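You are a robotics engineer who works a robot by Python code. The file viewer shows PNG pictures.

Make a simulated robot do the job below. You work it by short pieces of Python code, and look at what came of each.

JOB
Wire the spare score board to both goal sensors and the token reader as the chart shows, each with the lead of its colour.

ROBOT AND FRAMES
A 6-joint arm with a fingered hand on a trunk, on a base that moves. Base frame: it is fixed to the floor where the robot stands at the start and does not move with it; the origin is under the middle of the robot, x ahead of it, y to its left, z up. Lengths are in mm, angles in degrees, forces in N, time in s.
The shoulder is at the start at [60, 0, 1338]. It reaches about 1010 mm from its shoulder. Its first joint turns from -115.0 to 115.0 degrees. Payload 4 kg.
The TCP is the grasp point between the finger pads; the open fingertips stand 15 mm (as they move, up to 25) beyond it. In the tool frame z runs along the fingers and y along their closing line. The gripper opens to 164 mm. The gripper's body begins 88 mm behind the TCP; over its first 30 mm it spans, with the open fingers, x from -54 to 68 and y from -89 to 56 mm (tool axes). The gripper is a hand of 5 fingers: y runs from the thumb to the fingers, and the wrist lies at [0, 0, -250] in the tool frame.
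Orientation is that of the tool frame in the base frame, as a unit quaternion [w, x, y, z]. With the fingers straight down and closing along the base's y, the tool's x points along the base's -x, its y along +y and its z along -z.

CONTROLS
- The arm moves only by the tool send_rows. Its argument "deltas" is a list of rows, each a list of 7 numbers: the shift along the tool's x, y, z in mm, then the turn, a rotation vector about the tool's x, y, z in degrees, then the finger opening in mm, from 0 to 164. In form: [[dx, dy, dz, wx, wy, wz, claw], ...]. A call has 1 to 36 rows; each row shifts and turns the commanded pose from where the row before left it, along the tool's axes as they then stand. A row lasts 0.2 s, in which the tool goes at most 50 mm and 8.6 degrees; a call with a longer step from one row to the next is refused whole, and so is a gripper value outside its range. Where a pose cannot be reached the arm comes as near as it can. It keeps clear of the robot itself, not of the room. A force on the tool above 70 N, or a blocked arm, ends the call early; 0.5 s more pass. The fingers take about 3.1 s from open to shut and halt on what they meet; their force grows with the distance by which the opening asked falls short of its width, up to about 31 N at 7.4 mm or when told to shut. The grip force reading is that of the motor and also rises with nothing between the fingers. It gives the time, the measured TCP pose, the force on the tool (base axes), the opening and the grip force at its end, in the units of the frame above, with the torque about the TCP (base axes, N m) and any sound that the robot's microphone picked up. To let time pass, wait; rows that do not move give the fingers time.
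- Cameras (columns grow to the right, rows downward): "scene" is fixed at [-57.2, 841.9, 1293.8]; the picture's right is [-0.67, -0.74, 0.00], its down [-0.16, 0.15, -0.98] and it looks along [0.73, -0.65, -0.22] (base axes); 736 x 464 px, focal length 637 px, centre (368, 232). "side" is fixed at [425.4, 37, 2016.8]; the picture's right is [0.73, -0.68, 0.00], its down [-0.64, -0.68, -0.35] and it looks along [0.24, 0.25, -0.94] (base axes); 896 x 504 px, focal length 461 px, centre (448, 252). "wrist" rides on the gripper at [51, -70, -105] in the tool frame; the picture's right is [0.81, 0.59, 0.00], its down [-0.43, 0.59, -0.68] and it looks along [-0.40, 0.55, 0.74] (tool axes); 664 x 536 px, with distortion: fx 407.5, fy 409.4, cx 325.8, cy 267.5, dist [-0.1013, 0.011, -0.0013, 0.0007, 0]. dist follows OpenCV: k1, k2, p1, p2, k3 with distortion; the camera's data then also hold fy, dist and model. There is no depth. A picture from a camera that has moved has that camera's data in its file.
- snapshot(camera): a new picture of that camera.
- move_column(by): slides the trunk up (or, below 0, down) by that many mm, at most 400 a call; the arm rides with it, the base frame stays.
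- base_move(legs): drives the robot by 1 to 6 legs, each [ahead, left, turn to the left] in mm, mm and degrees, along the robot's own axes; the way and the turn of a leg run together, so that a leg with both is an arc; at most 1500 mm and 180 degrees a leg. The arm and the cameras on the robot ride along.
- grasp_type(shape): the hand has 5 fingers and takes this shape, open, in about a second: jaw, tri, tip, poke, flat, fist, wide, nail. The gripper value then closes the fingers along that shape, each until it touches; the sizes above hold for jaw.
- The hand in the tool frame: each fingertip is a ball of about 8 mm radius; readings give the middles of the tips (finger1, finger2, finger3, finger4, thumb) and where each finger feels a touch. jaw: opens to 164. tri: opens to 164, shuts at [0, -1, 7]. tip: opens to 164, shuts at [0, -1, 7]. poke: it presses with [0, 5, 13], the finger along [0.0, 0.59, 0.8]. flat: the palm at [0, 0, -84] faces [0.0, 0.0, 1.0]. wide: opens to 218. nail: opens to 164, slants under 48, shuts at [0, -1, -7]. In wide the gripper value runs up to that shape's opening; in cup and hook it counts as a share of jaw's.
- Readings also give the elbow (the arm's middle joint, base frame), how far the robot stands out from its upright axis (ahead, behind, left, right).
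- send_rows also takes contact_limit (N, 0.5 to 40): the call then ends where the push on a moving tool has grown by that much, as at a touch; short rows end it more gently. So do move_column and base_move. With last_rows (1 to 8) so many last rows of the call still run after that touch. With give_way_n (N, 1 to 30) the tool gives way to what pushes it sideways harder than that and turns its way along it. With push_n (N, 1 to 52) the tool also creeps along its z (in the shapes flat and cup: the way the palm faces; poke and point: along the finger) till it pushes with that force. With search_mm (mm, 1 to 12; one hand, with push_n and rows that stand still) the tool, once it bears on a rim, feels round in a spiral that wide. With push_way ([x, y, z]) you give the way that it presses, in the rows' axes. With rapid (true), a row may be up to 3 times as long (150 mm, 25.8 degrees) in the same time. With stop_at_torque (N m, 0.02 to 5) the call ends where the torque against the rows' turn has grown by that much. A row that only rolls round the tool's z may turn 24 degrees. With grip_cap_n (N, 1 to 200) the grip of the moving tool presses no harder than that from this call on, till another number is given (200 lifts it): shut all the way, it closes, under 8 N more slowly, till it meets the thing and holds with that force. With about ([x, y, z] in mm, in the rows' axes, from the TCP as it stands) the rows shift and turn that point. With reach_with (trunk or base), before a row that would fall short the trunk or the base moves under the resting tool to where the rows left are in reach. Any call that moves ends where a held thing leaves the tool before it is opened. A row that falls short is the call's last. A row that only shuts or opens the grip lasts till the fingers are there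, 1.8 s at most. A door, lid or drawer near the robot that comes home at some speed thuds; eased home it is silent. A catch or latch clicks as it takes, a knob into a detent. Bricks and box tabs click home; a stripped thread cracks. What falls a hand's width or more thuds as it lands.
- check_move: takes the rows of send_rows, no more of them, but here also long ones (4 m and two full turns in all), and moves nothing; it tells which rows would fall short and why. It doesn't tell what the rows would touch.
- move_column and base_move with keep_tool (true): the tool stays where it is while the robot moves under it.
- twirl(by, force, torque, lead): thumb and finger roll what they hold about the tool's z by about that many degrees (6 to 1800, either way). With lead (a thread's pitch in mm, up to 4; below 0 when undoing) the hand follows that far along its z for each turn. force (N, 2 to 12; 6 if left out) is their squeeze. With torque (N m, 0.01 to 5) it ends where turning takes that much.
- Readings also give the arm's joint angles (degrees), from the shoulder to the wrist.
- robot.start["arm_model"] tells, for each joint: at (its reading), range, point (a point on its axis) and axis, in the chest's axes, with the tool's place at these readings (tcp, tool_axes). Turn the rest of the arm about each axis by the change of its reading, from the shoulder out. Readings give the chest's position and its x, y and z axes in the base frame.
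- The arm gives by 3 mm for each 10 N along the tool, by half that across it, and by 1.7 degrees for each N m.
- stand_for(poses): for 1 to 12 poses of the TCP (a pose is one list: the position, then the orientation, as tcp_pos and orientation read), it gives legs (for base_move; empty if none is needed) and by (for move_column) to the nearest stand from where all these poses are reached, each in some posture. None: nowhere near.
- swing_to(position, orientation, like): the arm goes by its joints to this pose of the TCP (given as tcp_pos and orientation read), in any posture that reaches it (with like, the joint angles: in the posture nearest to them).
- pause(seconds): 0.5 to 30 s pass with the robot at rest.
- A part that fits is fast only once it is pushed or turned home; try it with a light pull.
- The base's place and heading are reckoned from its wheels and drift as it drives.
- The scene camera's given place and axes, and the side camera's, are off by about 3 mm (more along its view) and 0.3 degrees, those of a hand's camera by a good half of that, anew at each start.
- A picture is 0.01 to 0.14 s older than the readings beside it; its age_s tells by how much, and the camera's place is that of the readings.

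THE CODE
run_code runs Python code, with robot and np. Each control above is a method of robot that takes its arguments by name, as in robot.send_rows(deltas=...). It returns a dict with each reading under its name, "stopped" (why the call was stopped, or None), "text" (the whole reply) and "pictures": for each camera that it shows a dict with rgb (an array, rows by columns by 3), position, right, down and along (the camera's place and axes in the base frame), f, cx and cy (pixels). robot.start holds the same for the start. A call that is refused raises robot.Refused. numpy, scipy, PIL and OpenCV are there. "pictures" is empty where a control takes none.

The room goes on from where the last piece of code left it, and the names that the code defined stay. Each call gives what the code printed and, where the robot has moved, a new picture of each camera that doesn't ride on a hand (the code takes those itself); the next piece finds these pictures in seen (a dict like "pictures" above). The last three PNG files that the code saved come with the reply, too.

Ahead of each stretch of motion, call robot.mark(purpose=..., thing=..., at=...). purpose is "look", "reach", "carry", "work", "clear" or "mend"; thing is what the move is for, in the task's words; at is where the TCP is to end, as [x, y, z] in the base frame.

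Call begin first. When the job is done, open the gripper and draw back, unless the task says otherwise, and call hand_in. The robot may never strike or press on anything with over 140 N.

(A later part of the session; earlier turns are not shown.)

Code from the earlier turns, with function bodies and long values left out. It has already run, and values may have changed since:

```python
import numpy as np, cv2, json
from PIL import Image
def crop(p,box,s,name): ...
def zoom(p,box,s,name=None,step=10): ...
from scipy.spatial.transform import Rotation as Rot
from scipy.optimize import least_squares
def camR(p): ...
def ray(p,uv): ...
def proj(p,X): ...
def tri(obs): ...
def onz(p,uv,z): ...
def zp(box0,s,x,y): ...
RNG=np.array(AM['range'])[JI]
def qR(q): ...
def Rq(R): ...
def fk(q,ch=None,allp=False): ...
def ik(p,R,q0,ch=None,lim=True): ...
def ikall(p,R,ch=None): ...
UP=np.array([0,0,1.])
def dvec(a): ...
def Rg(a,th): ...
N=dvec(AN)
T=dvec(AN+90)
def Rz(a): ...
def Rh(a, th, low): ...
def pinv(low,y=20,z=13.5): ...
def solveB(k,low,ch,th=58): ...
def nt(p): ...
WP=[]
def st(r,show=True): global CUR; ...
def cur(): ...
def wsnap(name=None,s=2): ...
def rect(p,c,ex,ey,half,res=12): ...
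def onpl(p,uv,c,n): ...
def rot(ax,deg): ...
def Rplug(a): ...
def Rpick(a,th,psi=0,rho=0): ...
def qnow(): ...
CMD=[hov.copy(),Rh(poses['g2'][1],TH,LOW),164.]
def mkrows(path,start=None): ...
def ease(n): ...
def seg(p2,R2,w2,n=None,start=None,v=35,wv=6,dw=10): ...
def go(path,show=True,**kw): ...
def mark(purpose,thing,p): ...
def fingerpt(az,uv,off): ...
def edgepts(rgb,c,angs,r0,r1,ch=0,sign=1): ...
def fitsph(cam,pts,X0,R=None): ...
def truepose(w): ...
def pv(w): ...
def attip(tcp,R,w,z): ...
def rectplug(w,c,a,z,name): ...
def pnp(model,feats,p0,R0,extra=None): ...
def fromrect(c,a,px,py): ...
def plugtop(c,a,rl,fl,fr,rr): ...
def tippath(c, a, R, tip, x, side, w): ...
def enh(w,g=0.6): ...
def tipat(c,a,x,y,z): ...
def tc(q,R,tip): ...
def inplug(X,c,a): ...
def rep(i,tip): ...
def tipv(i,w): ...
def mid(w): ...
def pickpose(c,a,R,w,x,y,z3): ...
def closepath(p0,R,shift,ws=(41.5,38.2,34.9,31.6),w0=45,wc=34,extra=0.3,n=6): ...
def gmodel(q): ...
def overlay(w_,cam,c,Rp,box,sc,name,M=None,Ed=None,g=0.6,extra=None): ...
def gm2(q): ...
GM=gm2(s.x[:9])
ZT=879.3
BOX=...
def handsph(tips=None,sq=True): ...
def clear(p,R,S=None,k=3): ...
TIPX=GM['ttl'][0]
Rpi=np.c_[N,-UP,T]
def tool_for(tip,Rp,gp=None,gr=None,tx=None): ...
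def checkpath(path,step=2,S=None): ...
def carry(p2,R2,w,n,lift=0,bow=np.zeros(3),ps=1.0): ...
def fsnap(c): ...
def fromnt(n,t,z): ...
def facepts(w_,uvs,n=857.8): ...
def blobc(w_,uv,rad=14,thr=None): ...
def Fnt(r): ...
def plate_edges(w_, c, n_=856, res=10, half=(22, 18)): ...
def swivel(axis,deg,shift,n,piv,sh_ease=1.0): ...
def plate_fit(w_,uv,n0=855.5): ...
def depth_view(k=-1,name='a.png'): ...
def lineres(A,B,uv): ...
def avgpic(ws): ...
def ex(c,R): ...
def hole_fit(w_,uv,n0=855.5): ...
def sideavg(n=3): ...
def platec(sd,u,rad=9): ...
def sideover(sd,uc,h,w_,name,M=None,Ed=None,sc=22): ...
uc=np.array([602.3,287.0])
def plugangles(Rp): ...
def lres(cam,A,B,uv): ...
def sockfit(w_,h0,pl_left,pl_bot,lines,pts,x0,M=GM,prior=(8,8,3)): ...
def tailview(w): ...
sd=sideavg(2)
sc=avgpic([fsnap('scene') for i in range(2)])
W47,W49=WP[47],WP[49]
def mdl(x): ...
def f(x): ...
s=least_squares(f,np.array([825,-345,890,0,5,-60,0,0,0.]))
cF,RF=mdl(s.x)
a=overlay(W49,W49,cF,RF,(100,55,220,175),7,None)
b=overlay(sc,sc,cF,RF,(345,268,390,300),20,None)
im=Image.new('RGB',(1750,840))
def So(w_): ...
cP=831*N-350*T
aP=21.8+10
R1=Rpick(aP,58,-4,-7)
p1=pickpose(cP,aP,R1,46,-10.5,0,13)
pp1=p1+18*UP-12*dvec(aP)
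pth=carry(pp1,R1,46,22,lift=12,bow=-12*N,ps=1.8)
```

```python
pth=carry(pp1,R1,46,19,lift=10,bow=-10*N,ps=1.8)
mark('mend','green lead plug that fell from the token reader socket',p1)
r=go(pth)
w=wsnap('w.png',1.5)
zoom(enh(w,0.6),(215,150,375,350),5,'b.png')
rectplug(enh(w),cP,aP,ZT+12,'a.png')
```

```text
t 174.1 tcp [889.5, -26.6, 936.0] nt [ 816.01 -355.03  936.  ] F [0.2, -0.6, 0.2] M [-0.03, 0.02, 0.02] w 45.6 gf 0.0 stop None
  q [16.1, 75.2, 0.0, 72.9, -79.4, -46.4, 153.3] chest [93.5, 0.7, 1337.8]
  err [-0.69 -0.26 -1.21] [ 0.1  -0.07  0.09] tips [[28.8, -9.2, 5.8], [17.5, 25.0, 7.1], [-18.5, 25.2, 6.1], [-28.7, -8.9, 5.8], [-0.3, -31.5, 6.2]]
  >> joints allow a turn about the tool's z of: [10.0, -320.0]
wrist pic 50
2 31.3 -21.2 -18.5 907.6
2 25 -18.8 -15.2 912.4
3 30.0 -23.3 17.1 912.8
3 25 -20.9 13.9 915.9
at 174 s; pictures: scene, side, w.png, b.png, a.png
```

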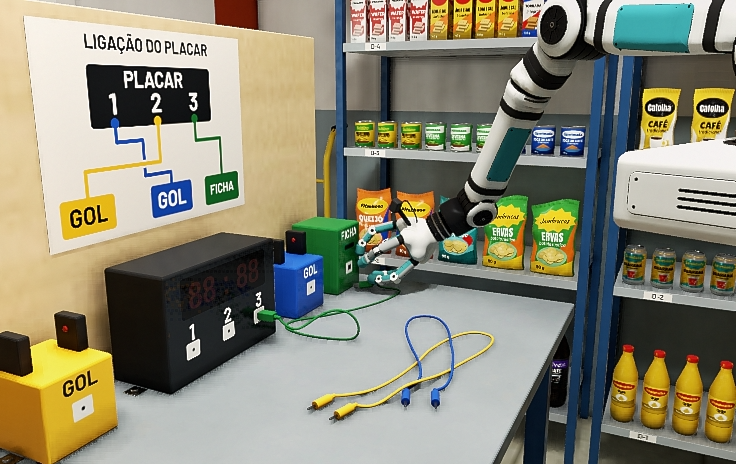

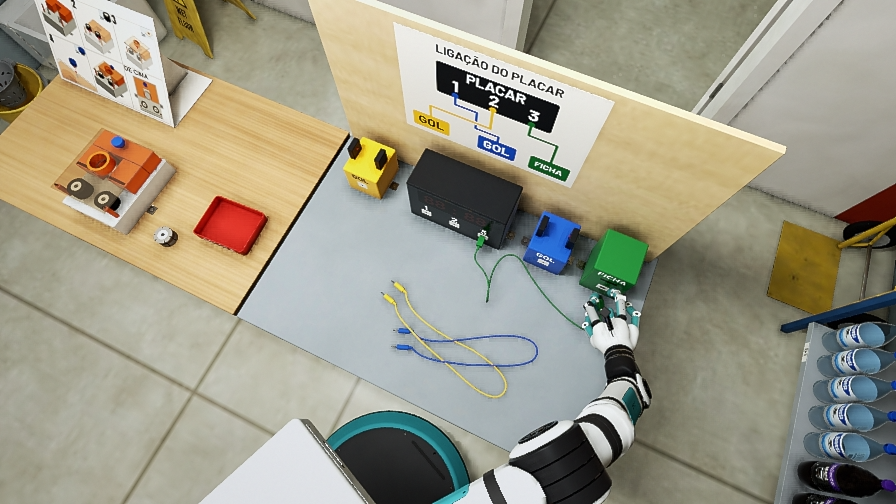

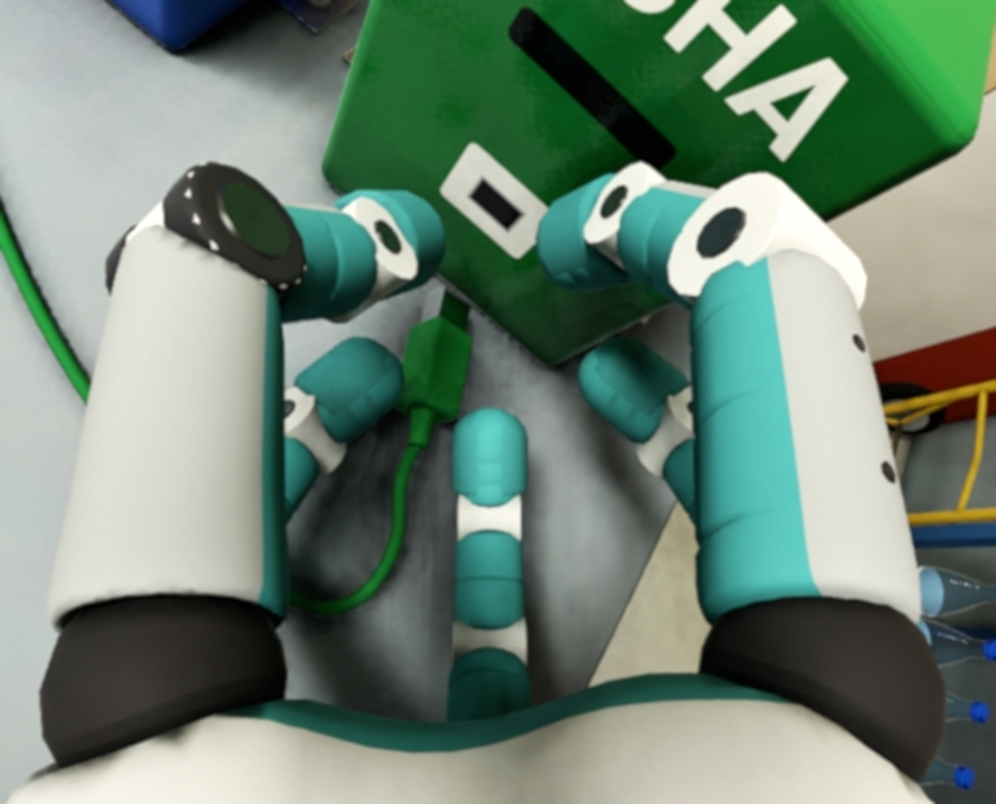

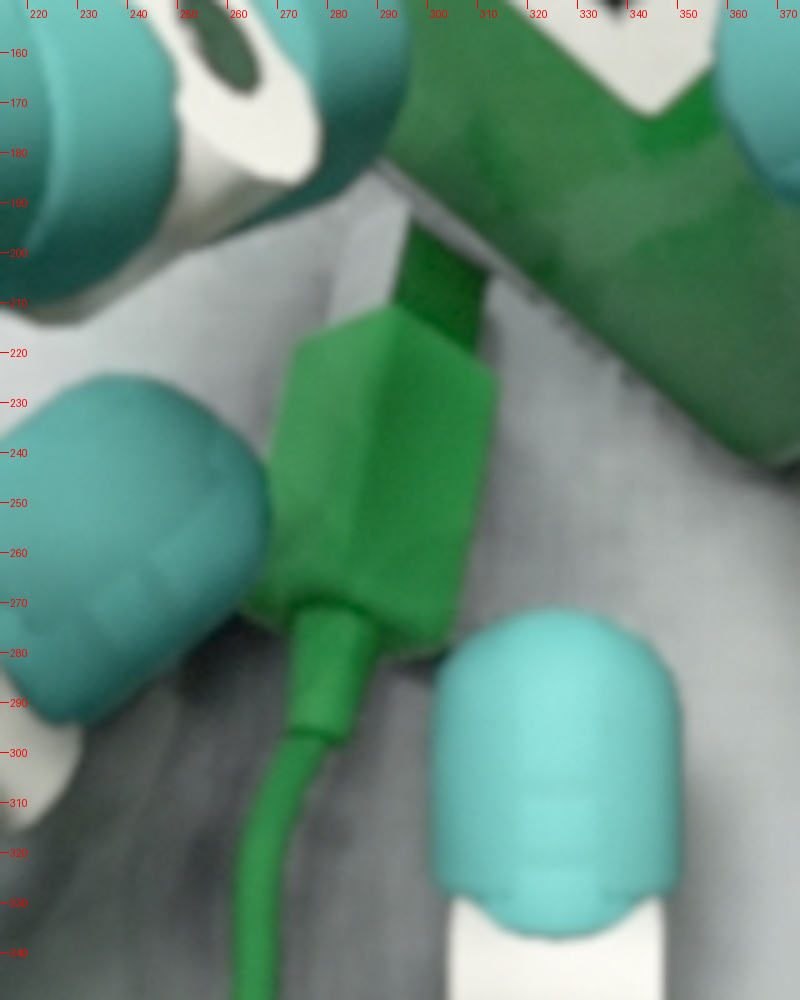

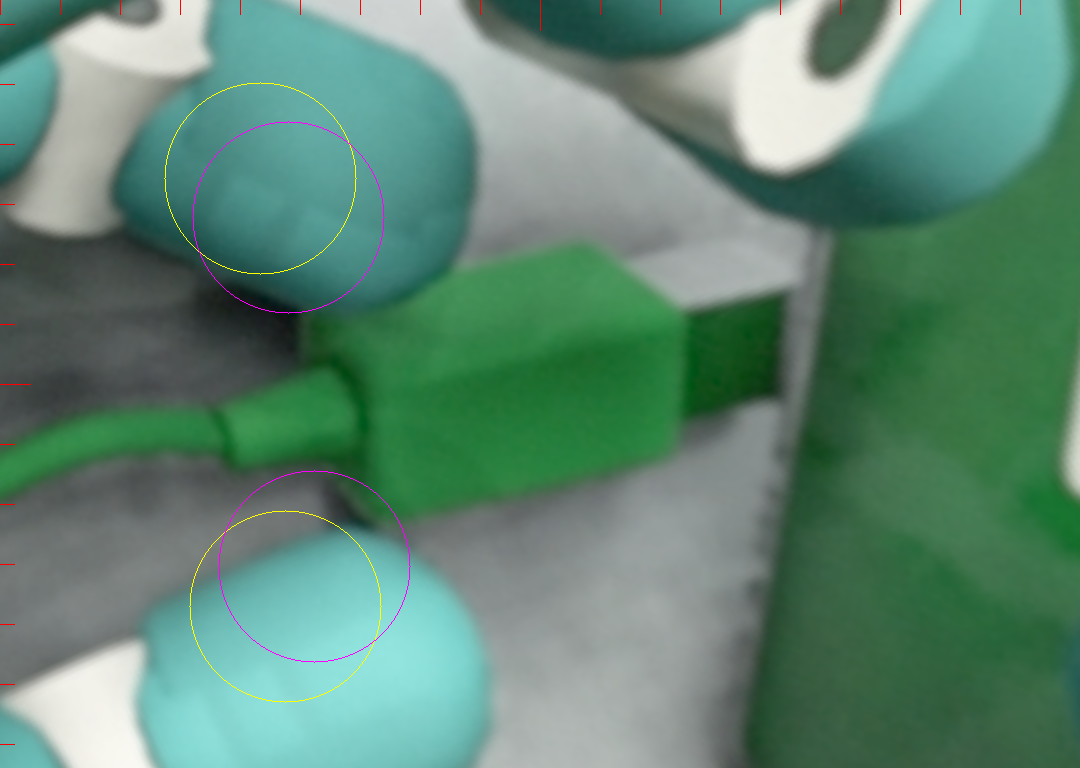

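```python
W50=WP[50]
def f(x):
    c,Rp=mdl(x);X=lambda k:c+Rp@GM[k];r_=[]
    for k,uv in {'ftl':(273.3,218.7),'ftr':(294,209.7),'fbr':(314.7,224),'ntr':(297.5,193),'nbr':(312.5,204.5),'rel':(277.5,297),'rbr':(304,280.5),'rtl':(262,272.5)}.items(): r_+=list(proj(W50,X(k))-uv)
    r_+=[lres(W50,X('ftr'),X('rtr'),(286,255)),lres(W50,X('fbr'),X('rbr'),(309.7,252)),lres(W50,X('ftl'),X('rtl'),(268.8,240))]
    d=x[6:9]
    for k,uv in {'ftl':(160.5,84.5),'ftr':(184.5,106),'ntl':(178.5,72.5),'ntr':(193.5,85),'ttl':(184,70.8)}.items(): r_+=list(0.7*(proj(W49,X(k)+d)-uv))
    r_+=[lres(W49,X('ftl')+d,X('rtl')+d,(146,106)),lres(W49,X('fbl')+d,X('rbl')+d,(139,106.5)),lres(W49,X('ftr')+d,X('rtr')+d,(175,121))]
    r_+=list(0.4*d)+[1.0*(X('fbl')[2]-ZT+0.4)]
    return np.array(r_)
s=least_squares(f,np.array([825,-345,890,0,5,-60,0,0,0.]));print(s.x.round(1),s.fun.round(1),(0.7*np.sqrt(np.diag(np.linalg.inv(s.jac.T@s.jac)))).round(1))
cF,RF=mdl(s.x)
for k in ('fbl','rbl','rtl','rtr','rbr','tbl','tbr','rel'): print(k,nt(cF+RF@GM[k])-[0,0,ZT])
overlay(W50,W50,cF,RF,(235,170,345,320),6,'a.png')
print('hole',hole_fit(W50,(330.5,134)) ,nt(onpl(W50,(330.7,135),855.9*N,N)))
print('box foot',[nt(onz(W50,u,ZT+1)) for u in [(295,185),(330,215),(360,239)]])
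print('cord',[nt(onz(W50,u,ZT+2.5)).round(0) for u in [(267,325),(265,355),(255,385),(235,402),(210,402),(196,397)]])
pt,Rt=truepose(W50)
for n_,c,rad in So(46):
    if n_ in('dj2','mj2','dj3','mj3','tip0','tip1'): print(n_,nt(pt+Rt@c).round(0))
```

```text
[ 826.8 -350.7  890.3   20.7    9.1  -65.5    1.4   -0.6    0.6] [ 0.4 -0.3  0.5  0.5 -0.   1.4 -1.4 -0.5  0.1  1.1  1.2 -0.2  0.9 -1.  -0.9 -0.5 -0.9  0.2 -0.1  0.   0.2  0.3  0.9  0.6 -0.8 -0.4 -0.3  1.1  1.3 -1.2 -0.4
  0.2  0.6 -0.2  0.3  0.5] [0.3 0.1 0.6 0.4 0.6 0.9 1.4 0.6 0.7]
fbl [ 839.25 -349.59    0.14]
rbl [ 814.08 -359.1     4.46]
rtl [ 810.59 -347.38    9.93]
rtr [ 814.32 -351.85   21.87]
rbr [ 817.81 -363.57   16.39]
tbl [ 852.41 -345.88    3.1 ]
tbr [ 853.27 -346.91    5.84]
rel [ 805.23 -358.86   14.7 ]
hole [[ 857.59 -334.03  927.86]
 [ 856.85 -334.02  928.79]
 [ 857.23 -334.02  928.32]] [ 855.9  -333.85  930.55]
box foot [array([ 859.01, -336.14,  880.3 ]), array([ 858.81, -358.72,  880.3 ]), array([ 859.44, -378.31,  880.3 ])]
cord [array([ 796., -364.,  882.]), array([ 785., -370.,  882.]), array([ 772., -374.,  882.]), array([ 762., -371.,  882.]), array([ 756., -362.,  882.]), array([ 755., -357.,  882.])]
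tip0 [ 839. -353.  958.]
tip1 [ 835. -382.  936.]
dj2 [ 796. -386.  903.]
mj2 [ 768. -401.  910.]
dj3 [ 783. -331.  909.]
mj3 [ 751. -334.  919.]
at 174 s; pictures: a.png
```

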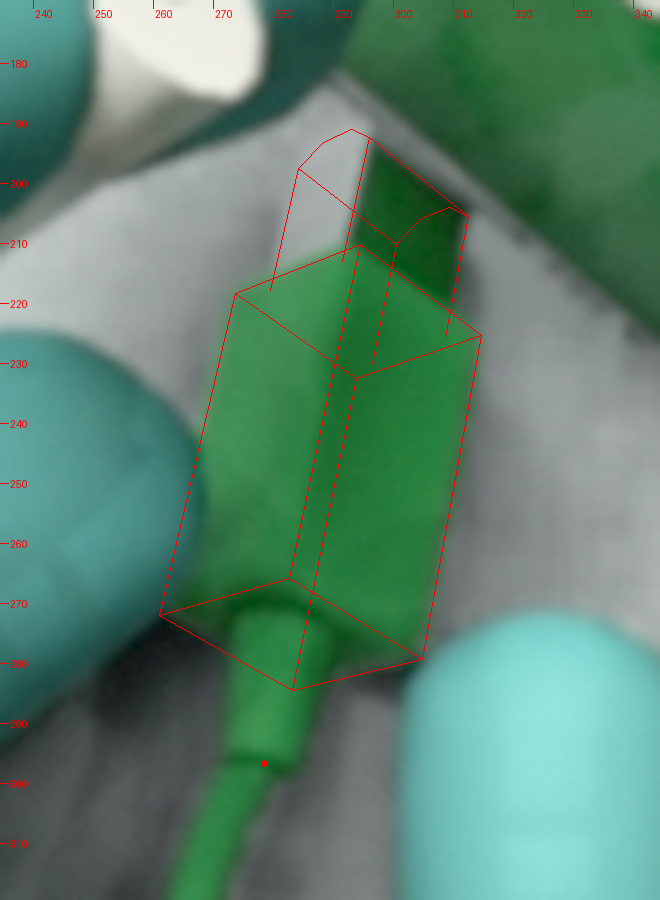

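```python
BOX['green']=(857,965,-383,-287,140)
cP=cF.copy();aP=21.8+20.7
for th,psi,rho in [(54,0,-10),(54,3,-10),(56,3,-10),(56,3,-8),(58,3,-8),(56,5,-10),(52,3,-10)]:
    R_=Rpick(aP,th,psi,rho);p_=pickpose(cP,aP,R_,46,-10,0,12)
    cl=clear(p_,R_,So(46),30);tb=[c for c in cl if c[2]=='table'][:2];bx=[c for c in cl if c[2]=='green'][:2]
    print((th,psi,rho),tb,bx,[(RF.T@(p_+R_@tipv(i,46)-cF)).round(1).tolist() for i in (2,3)],ik(p_,R_,qnow(),np.array(CUR['chest position']))[0].round(0))
print(RNG)
```

```text
(54, 0, -10) [(-0.0, 'dj2', 'table'), (4.0, 'tip2', 'table')] [(-2.1, 'tip0', 'green'), (-1.4, 'dj0', 'green')] [[-10.0, -6.9, -16.6], [-11.0, 2.3, 18.7]] [ 16.  82.  59. -98. -49. 171.]
(54, 3, -10) [(0.2, 'dj2', 'table'), (4.0, 'tip2', 'table')] [(-2.6, 'tip0', 'green'), (-2.0, 'dj0', 'green')] [[-11.0, -6.7, -16.6], [-10.1, 2.1, 18.7]] [ 16.  80.  62. -95. -46. 169.]
(56, 3, -10) [(-0.5, 'dj2', 'table'), (4.0, 'tip2', 'table')] [(-1.2, 'tip0', 'green'), (0.3, 'dj0', 'green')] [[-11.0, -6.7, -16.6], [-10.1, 2.1, 18.7]] [ 16.  81.  62. -92. -47. 166.]
(56, 3, -8) [(-0.2, 'dj2', 'table'), (4.0, 'tip2', 'table')] [(-0.6, 'tip0', 'green'), (1.1, 'dj0', 'green')] [[-11.0, -6.8, -16.7], [-9.9, 3.3, 18.3]] [ 16.  80.  64. -90. -46. 163.]
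(58, 3, -8) [(-0.9, 'dj2', 'table'), (4.0, 'mj2', 'table')] [(0.9, 'tip0', 'green'), (3.4, 'dj0', 'green')] [[-11.0, -6.8, -16.7], [-9.9, 3.3, 18.3]] [ 16.  80.  64. -87. -48. 160.]
(56, 5, -10) [(-0.4, 'dj2', 'table'), (4.0, 'tip2', 'table')] [(-1.5, 'tip0', 'green'), (-0.0, 'dj0', 'green')] [[-11.6, -6.6, -16.6], [-9.5, 2.1, 18.7]] [ 16.  80.  64. -90. -46. 165.]
(52, 3, -10) [(0.9, 'dj2', 'table'), (4.0, 'tip2', 'table')] [(-4.1, 'dj0', 'green'), (-4.0, 'tip0', 'green')] [[-11.0, -6.7, -16.6], [-10.1, 2.1, 18.7]] [ 15.  80.  62. -98. -45. 172.]
[[-112.  112.]
 [ -18.  155.]
 [   2.  147.]
 [-164.  164.]
 [ -81.   81.]
 [-172.  172.]]
at 174 s; pictures: none, as the robot has not moved
```

```python
R1=Rpick(aP,56,3,-8);p1=pickpose(cP,aP,R1,46,-18,-0.4,12)
CMD[0]=truepose(W50)[0].copy();p0=CMD[0].copy()
pth=seg(p1+4*UP,R1,46,n=4)+[(p1+(4-0.8*i)*UP,R1,46) for i in range(1,10)]
print(nt(p0),nt(p1))
mark('mend','green lead plug that fell from the token reader socket',p1)
r=go(pth,contact_limit=1.8)
w=wsnap('w.png',1.5);pt,Rt=truepose(w)
overlay(w,w,cF,RF,(235,140,385,340),5,'a.png')
print([(RF.T@(pt+Rt@tipv(i,46)-cF)).round(1).tolist() for i in (2,3)],[round((pt+Rt@tipv(i,46))[2]-ZT,1) for i in (2,3)])
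```

```text
[ 816.82 -355.32  934.72] [ 819.36 -358.07  918.07]
t 177.2 tcp [894.0, -29.3, 918.2] nt [ 819.19 -359.21  918.2 ] F [0.4, -1.5, 1.0] M [-0.04, 0.0, 0.01] w 45.7 gf 0.1 stop stopped in row 13: the force on the tool changed by as much as was asked; the commanded pose now lies on the row's line, as far along as the tool got
  q [16.6, 79.1, 0.0, 65.3, -90.6, -46.9, 162.5] chest [93.5, 0.7, 1337.8]
  err [ 0.26 -1.12  3.33] [0.1  0.12 0.15] tips [[28.8, -9.2, 5.8], [17.5, 25.0, 7.1], [-16.7, 24.6, 5.8], [-28.7, -8.9, 5.8], [-0.3, -31.5, 6.2]]
  >> touch: [-, -, [-32.8, 41.0, -2.7], -, -]
  >> joints allow a turn about the tool's z of: [10.0, -330.0]
  >> stopped in row 13: the force on the tool changed by as much as was asked; the commanded pose now lies on the row's line, as far along as the tool got
wrist pic 51
[[-20.7, -4.5, -18.1], [-19.8, 5.4, 16.9]] [np.float64(11.0), np.float64(16.2)]
at 177 s; pictures: scene, side, w.png, a.png
```

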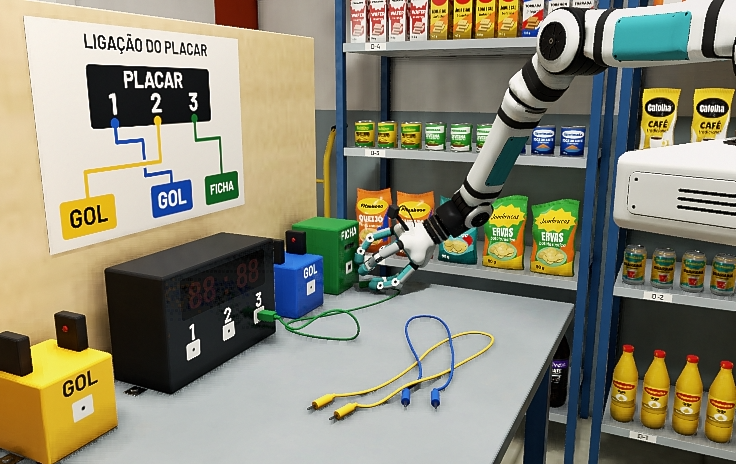

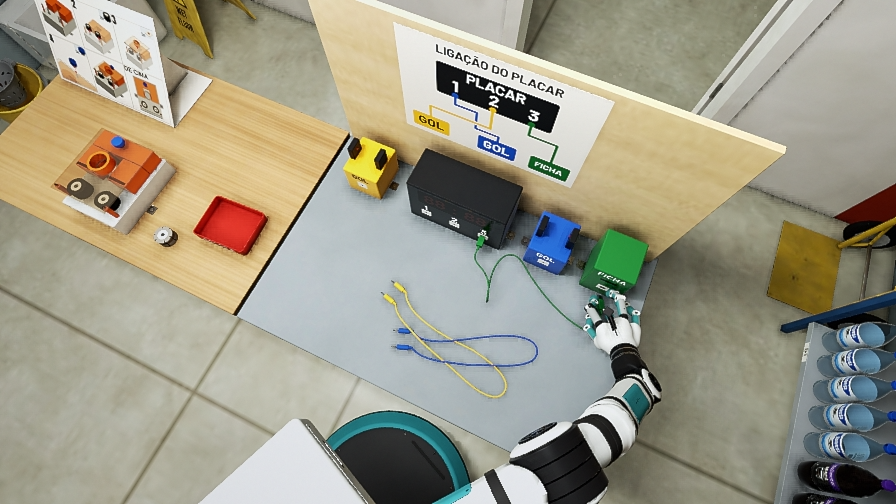

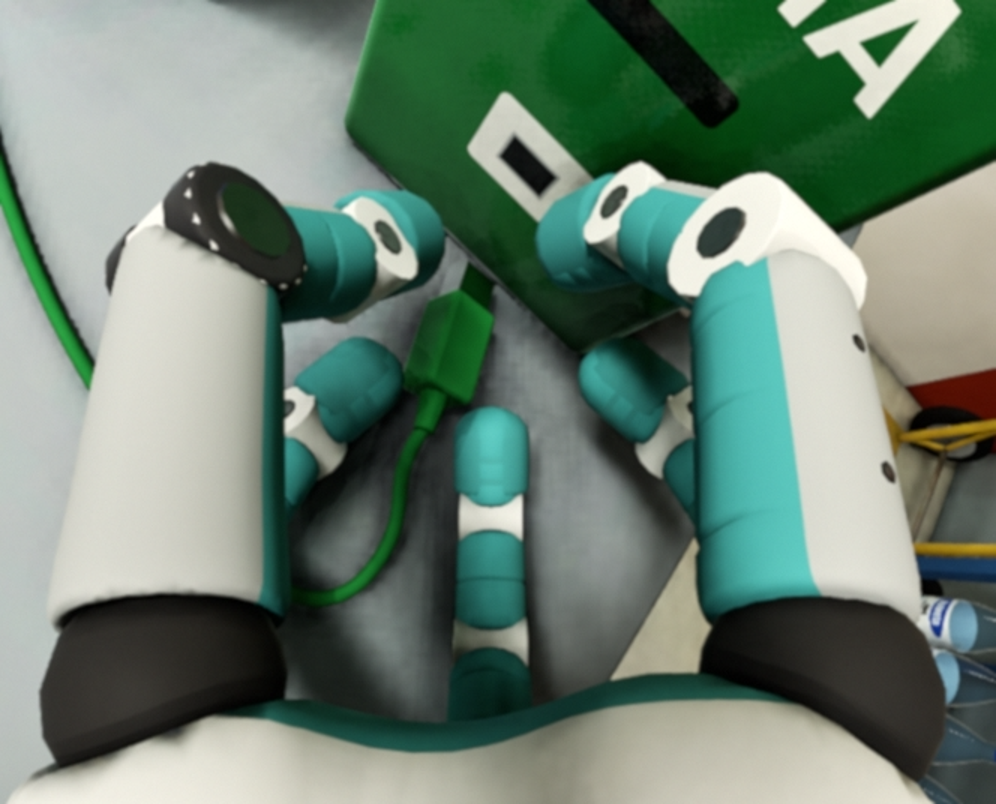

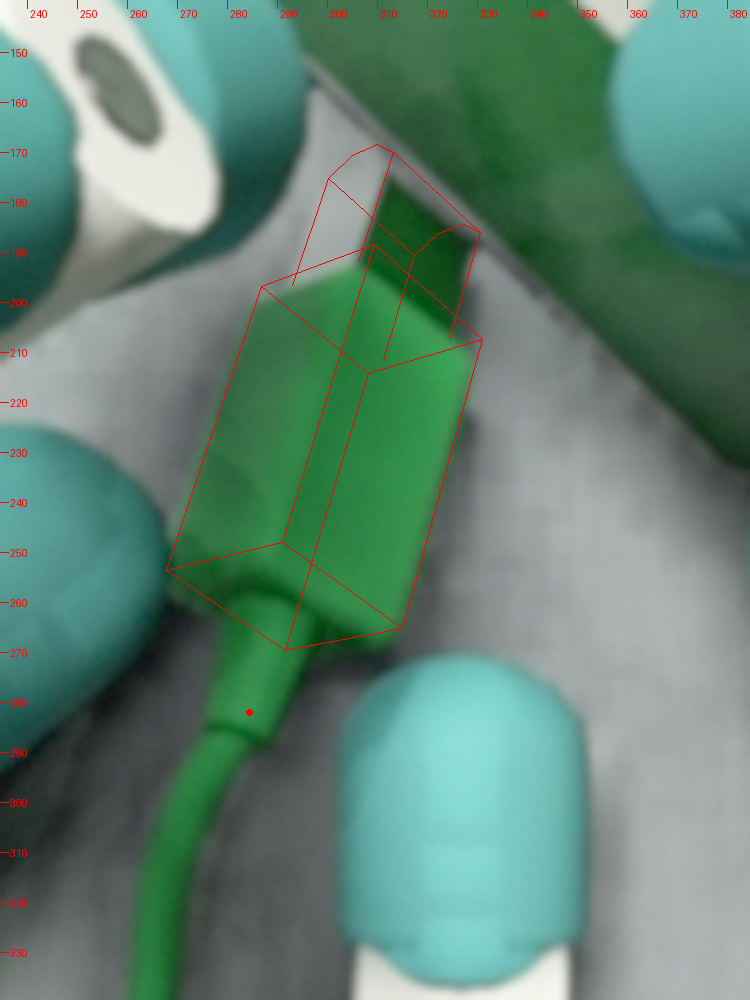

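```python
p0=CMD[0].copy();R0=CMD[1].copy()
fw=dvec(aP);mv=mid(46)
Rn=rot(fw,2)@R0
pn=p0+R0@mv+7*fw+0.5*dvec(aP+90)+0.9*UP-Rn@mv
pth=seg(pn,Rn,46,n=3)
def closep(p0,R,shift,ws,w0,n=2,extra=0.0):
    out=[]
    for i,wi in enumerate(ws):
        dz=(R@mid(w0))[2]-(R@mid(wi))[2]
        out.append((p0+shift*(i+1)/len(ws)+UP*dz,R,wi))
    return out+[(out[-1][0]-extra*UP,R,0)]*n
pth+=closep(pn,Rn,0*fw,(42.5,39.2,35.9,32.6),46,n=3)
print(clear(pn,Rn,So(46),3))
mark('mend','green lead plug that fell from the token reader socket',pth[-1][0])
r=go(pth,grip_cap_n=20);Fnt(r)
w=wsnap('w.png',1.5);pt,Rt=truepose(w)
zoom(enh(w,0.55),(255,140,375,320),5.5,'a.png')
sd=sideavg(2);u=uc;zoom(enh(sd,0.7),(int(u[0])-25,int(u[1])-10,int(u[0])+35,int(u[1])+45),16,'c.png')
```

```text
[(-0.2, 'dj2', 'table'), (-0.0, 'tip0', 'green'), (1.4, 'dj0', 'green')]
t 184.2 tcp [897.5, -24.2, 916.0] nt [ 824.33 -355.77  916.  ] F [-3.7, -1.2, 0.5] M [-0.04, 0.05, 0.02] w 30.9 gf 20.0 stop None
  q [16.3, 80.7, 0.0, 62.3, -92.6, -47.6, 166.7] chest [92.4, 0.1, 1338.2]
  err [-1.89  0.62  1.45] [-0.04  0.01  0.13] tips [[6.6, -3.9, -2.0], [4.5, 6.0, -2.4], [-3.6, 15.7, 1.1], [-12.4, -9.9, 1.1], [-0.3, -13.0, 0.8]]
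  >> mean force: [-3.58, -1.59, 1.48]
  >> touch: [-, -, [-3.2, 10.7, 1.4], [-9.1, -5.7, 2.6], -]
  >> joints allow a turn about the tool's z of: [0.0, -340.0]
F nt [-3.91 -0.15  1.48] M nt [-0.02  0.06  0.02]
wrist pic 52
at 186 s; pictures: scene, side, w.png, a.png, c.png
```

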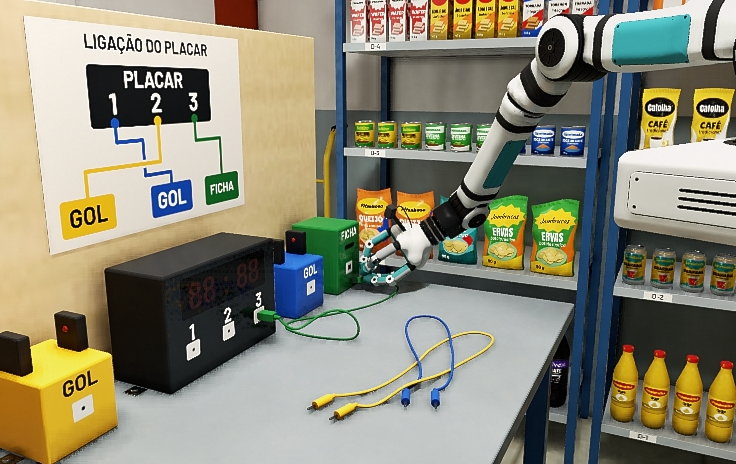

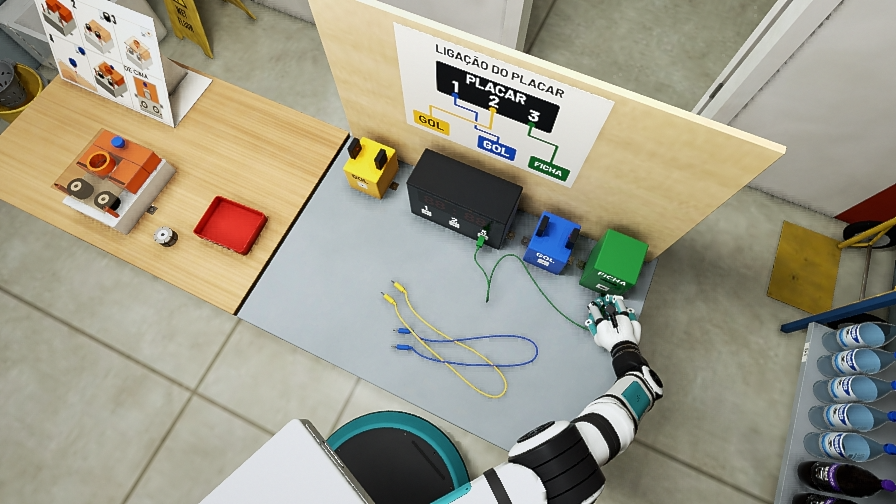

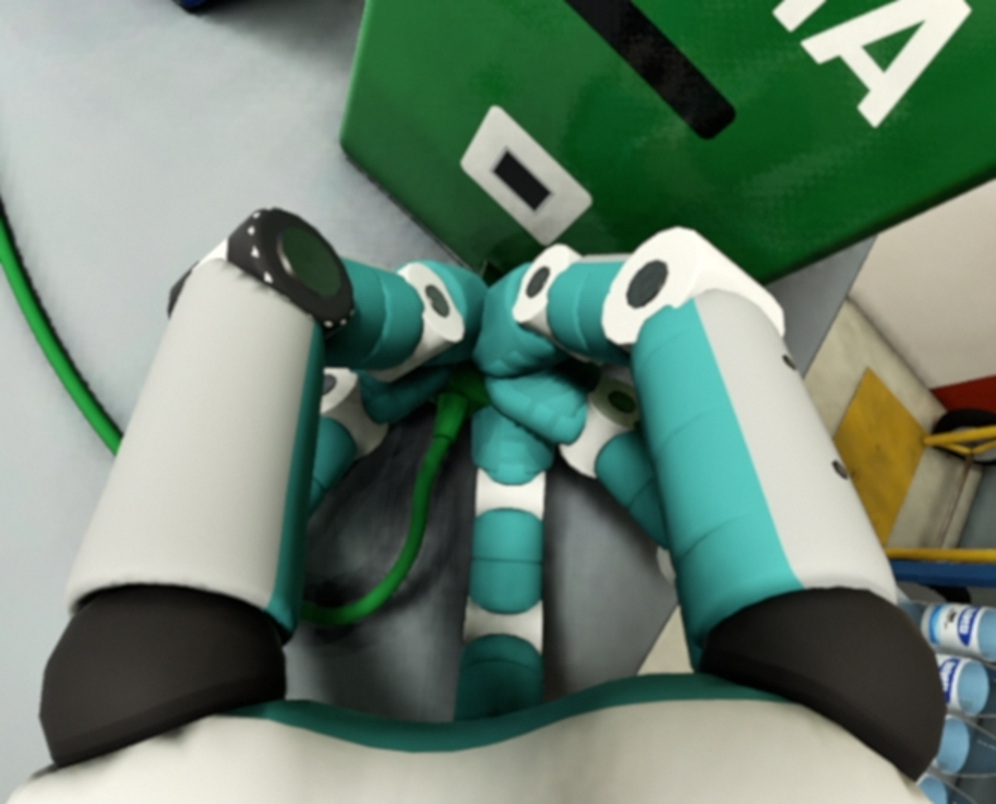

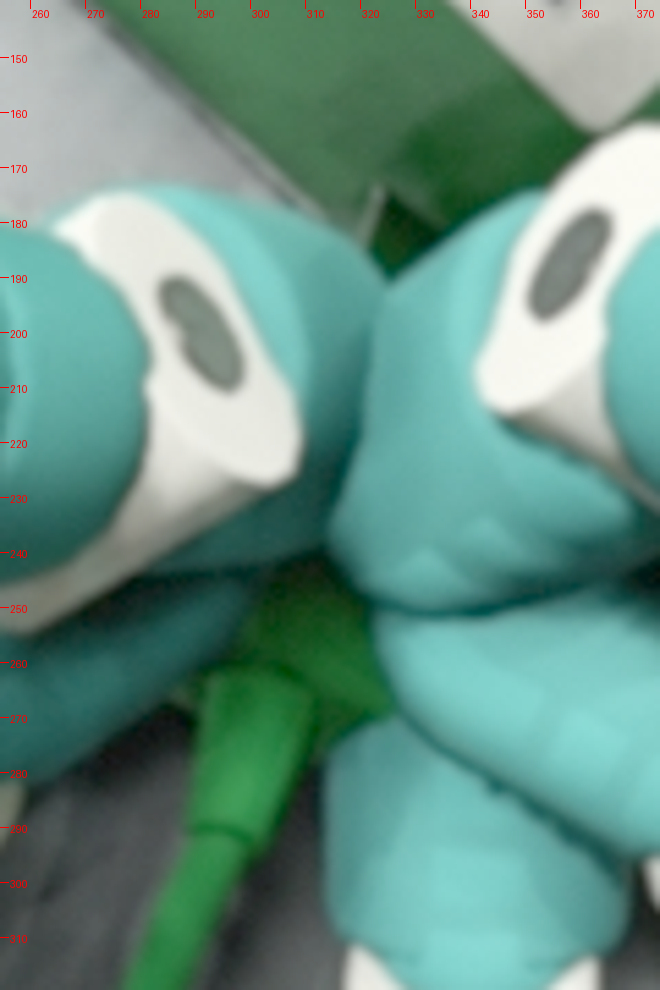

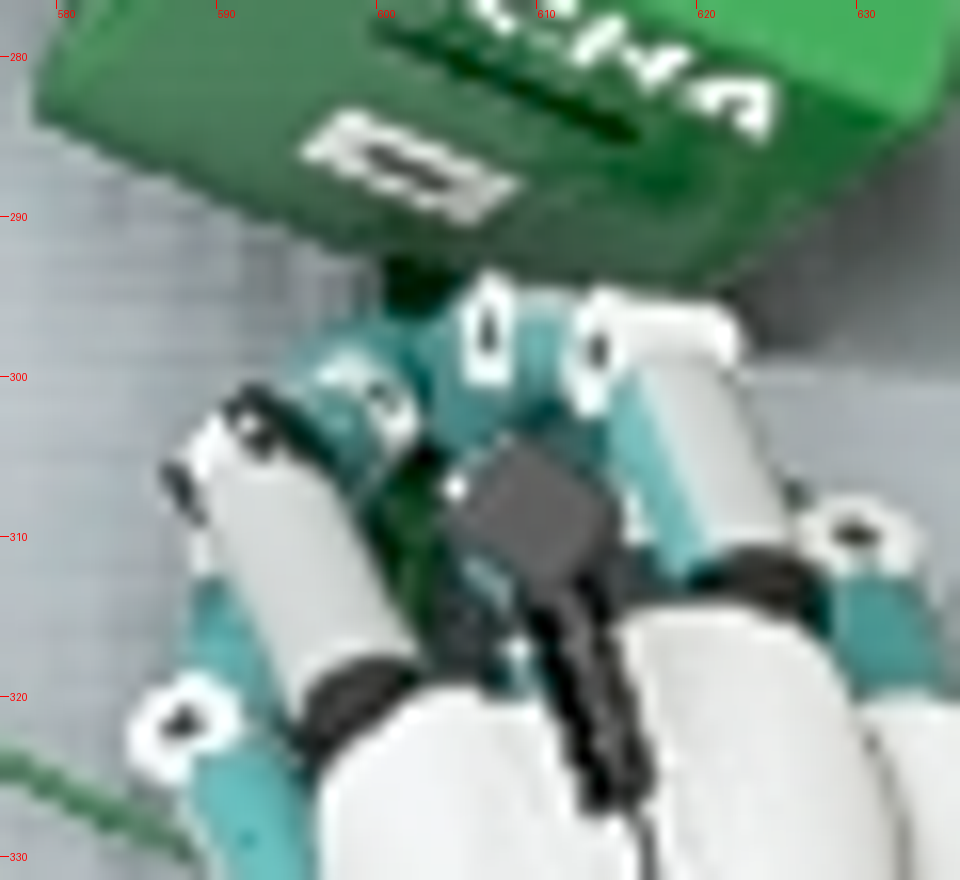

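```python
W52=WP[52]
a=zoom(enh(W52,0.45),(275,235,340,310),12);b=zoom(enh(W52,0.5),(305,155,360,200),14)
im=Image.new('RGB',(1560,900));im.paste(a,(0,0));im.paste(b,(785,0));im.save('b.png')
```

```text
at 186 s; pictures: b.png
```

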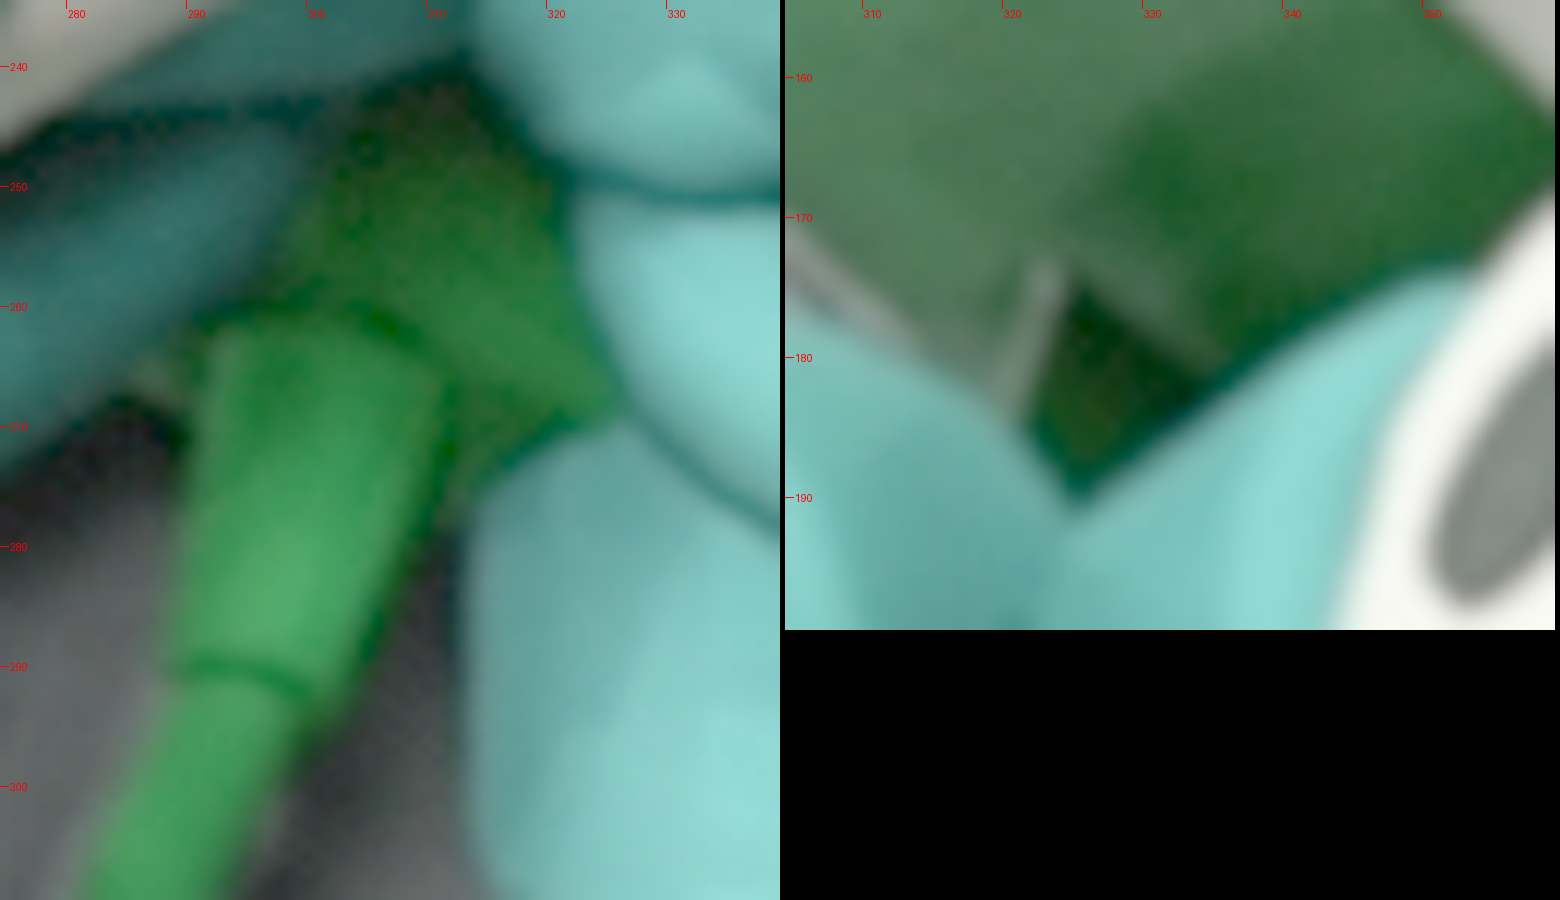

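```python
GM['rc']=np.array([-13.63,0,0])
pt,Rt=truepose(W52);tips=np.array(CUR['fingertips']);tch=[np.array(CUR['touch'][2]),np.array(CUR['touch'][3])]
def f(x):
    c,Rp=mdl(x);X=lambda k:c+Rp@GM[k];r_=[]
    for k,uv in {'ntr':(325,174),'rel':(294.5,292.7)}.items(): r_+=list(proj(W52,X(k))-uv)
    r_+=list(0.5*(proj(W52,X('rc'))-(300.7,268)))
    r_+=[lres(W52,X('ntr'),X('nbr'),(335,181.7)),lres(W52,X('ntr'),X('0tr'),(321.5,185)),lres(W52,X('ntl'),X('0tl'),(319,183.5)),
         0.6*lres(W52,X('rtl'),X('rbl'),(287,268.7)),0.6*lres(W52,X('rtl'),X('rbl'),(311.5,279.5)),0.3*lres(W52,X('rtr'),X('rbr'),(314,259))]
    r_+=[0.5*(max(nt(X(k))[0] for k in('tbl','tbr','nbr'))-857)]
    return np.array(r_)
s=least_squares(f,np.array([830,-348,896,18,20,-80.]));print(s.x.round(1),s.fun.round(1),(0.7*np.sqrt(np.diag(np.linalg.inv(s.jac.T@s.jac)))).round(1))
c_,Rp_=mdl(s.x)
for k in ('fbl','tbl','rel'): print(k,nt(c_+Rp_@GM[k])-[0,0,ZT])
for nm,x in [('t3',tips[2]),('t4',tips[3]),('c3',tch[0]),('c4',tch[1]),('f1',tips[0]),('f2',tips[1]),('th',tips[4])]: print(nm,Rp_.T@(pt+Rt@x-c_))
overlay(W52,W52,c_,Rp_,(270,155,365,310),6,'a.png')
GR=Rt.T@Rp_;GP=Rt.T@(c_-pt);tl=GP+GR@[TIPX,0,0];print(GP,tl,GR)
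hg=856.5*N-335*T+929.3*UP
p_,R_=tool_for(hg,Rpi);print(nt(p_),np.array([nt(R_[:,i]) for i in range(3)]).round(2).tolist(),clear(p_,R_,None,4),ik(p_,R_,qnow(),np.array(CUR['chest position'])))
print(hole_fit(W52,(347,118.5)))
```

```text
[ 829.1 -353.2  897.5   16.8    8.6  -90.8] [ 0.1  1.1 -0.2 -0.8  1.2  0.2  1.1 -0.3 -0.4 -0.1 -0.5 -1.5 -0.4] [0.9 0.2 2.3 0.6 2.  2.4]
fbl [ 843.04 -356.08    9.64]
tbl [ 855.74 -351.1    12.74]
rel [ 807.03 -359.83   21.64]
t3 [-11.73  -5.07 -13.7 ]
t4 [-13.13  -9.68  12.93]
c3 [-10.81  -7.5   -9.4 ]
c4 [-10.75  -9.74   7.92]
f1 [ -8.18 -23.2   -1.19]
f2 [-10.4  -17.28  -9.1 ]
th [ -7.82 -20.68  10.29]
[-8.52  4.69 15.44] [ 3.09  2.15 39.24] [[ 0.44 -0.78 -0.44]
 [-0.1   0.45 -0.89]
 [ 0.89  0.43  0.12]]
[ 820.25 -336.49  944.72] [[0.44, -0.44, 0.78], [-0.1, -0.89, -0.45], [0.89, 0.12, -0.43]] [(24.4, 'dj0', 'green'), (25.9, 'tip4', 'green'), (26.3, 'tip0', 'green'), (26.6, 'mj2', 'table')] (array([ 12.43,  73.09,  82.42, -54.38, -47.97, 141.76]), np.float64(4.849608191383778e-12))
[[ 855.43 -334.23  926.97]
 [ 854.93 -334.27  927.62]
 [ 855.17 -334.25  927.3 ]]
at 186 s; pictures: a.png
```

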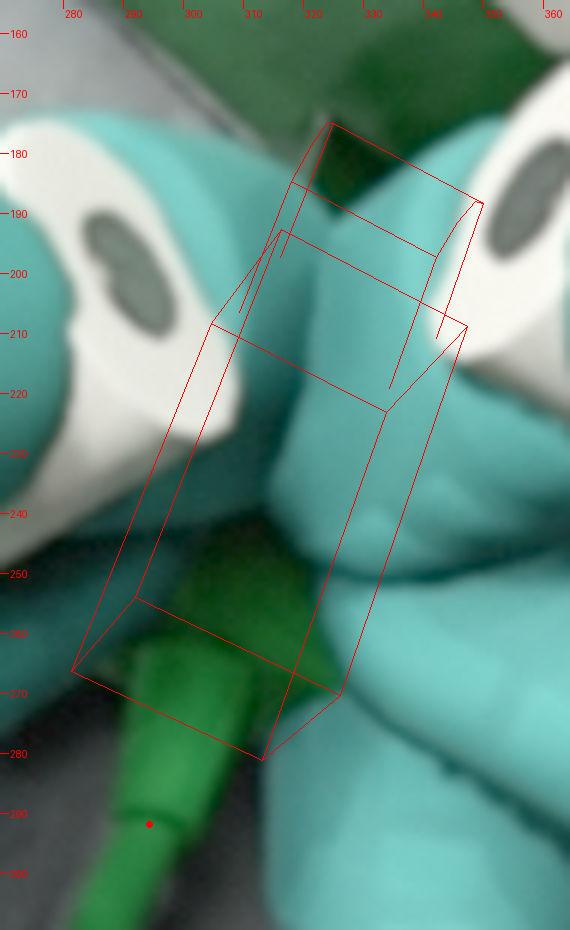

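```python
p_,R_=tool_for(hg-12*N,Rpi)
CMD[0]=CMD[0].copy()
pth=carry(p_,R_,0,9,lift=0,bow=-6*N,ps=1.3)
mark('carry','green lead plug to the token reader socket',p_)
r=go(pth);Fnt(r)
w=wsnap('w.png',1.5);pt,Rt=truepose(w)
a=zoom(enh(w,0.45),(275,235,340,310),12);b=zoom(enh(w,0.6),(305,105,385,205),9)
im=Image.new('RGB',(1520,900));im.paste(a,(0,0));im.paste(b,(790,0));im.save('b.png')
sd=sideavg(2);sc=avgpic([fsnap('scene') for i in range(2)])
def fixover(pic,uc,h,c,Rp,box,s,M=None,Ed=None,draw=True):
    cam=dict(pic);du=np.array(uc)-proj(pic,h);cam['cx']=pic['cx']+du[0];cam['cy']=pic['cy']+du[1]
    pl=[h+T*a*14.2+UP*b_*12.2 for a,b_ in[(1,1),(1,-1),(-1,-1),(-1,1)]]
    if not draw: return zoom(enh(pic,0.7),box,s)
    return overlay(pic,cam,c,Rp,box,s,None,M,Ed,g=0.7,extra=[(pl[i],pl[(i+1)%4]) for i in range(4)]+[(h,h-50*N)])
def both(sd,us,sc,ucs,h,c,Rp,name,M=None,Ed=None):
    b1=(int(us[0])-20,int(us[1])-7,int(us[0])+16,int(us[1])+21);b2=(int(ucs[0])-8,int(ucs[1])-14,int(ucs[0])+34,int(ucs[1])+14)
    im=Image.new('RGB',(1570,1125))
    for j,dr in enumerate((True,False)):
        im.paste(fixover(sd,us,h,c,Rp,b1,20,M,Ed,dr),(0,565*j));im.paste(fixover(sc,ucs,h,c,Rp,b2,20,M,Ed,dr),(730,565*j))
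    im.save(name)
ucs=np.array([348.7,266.4])
both(sd,uc,sc,ucs,hg,pt+Rt@GP,Rt@GR,'a.png')
```

```text
t 188.7 tcp [874.5, -11.4, 944.6] nt [ 807.73 -335.35  944.6 ] F [-1.3, 0.7, -0.4] M [0.01, 0.03, -0.02] w 30.9 gf 19.9 stop None
  q [13.2, 71.7, 0.0, 85.5, -53.6, -49.1, 139.9] chest [92.9, 0.6, 1338.2]
  err [-0.91  0.87 -0.12] [-0.12  0.12 -0.12] tips [[6.6, -3.9, -2.0], [4.5, 6.0, -2.4], [-3.7, 16.6, 1.9], [-12.4, -9.9, 1.1], [-0.3, -13.0, 0.8]]
  >> touch: [-, -, [-2.6, 10.9, 0.8], [-8.8, -6.1, 3.2], -]
  >> joints allow a turn about the tool's z of: [30.0, -310.0]
F nt [-0.95  1.13 -0.4 ] M nt [ 0.02  0.02 -0.02]
wrist pic 53
at 191 s; pictures: scene, side, w.png, b.png, a.png
```

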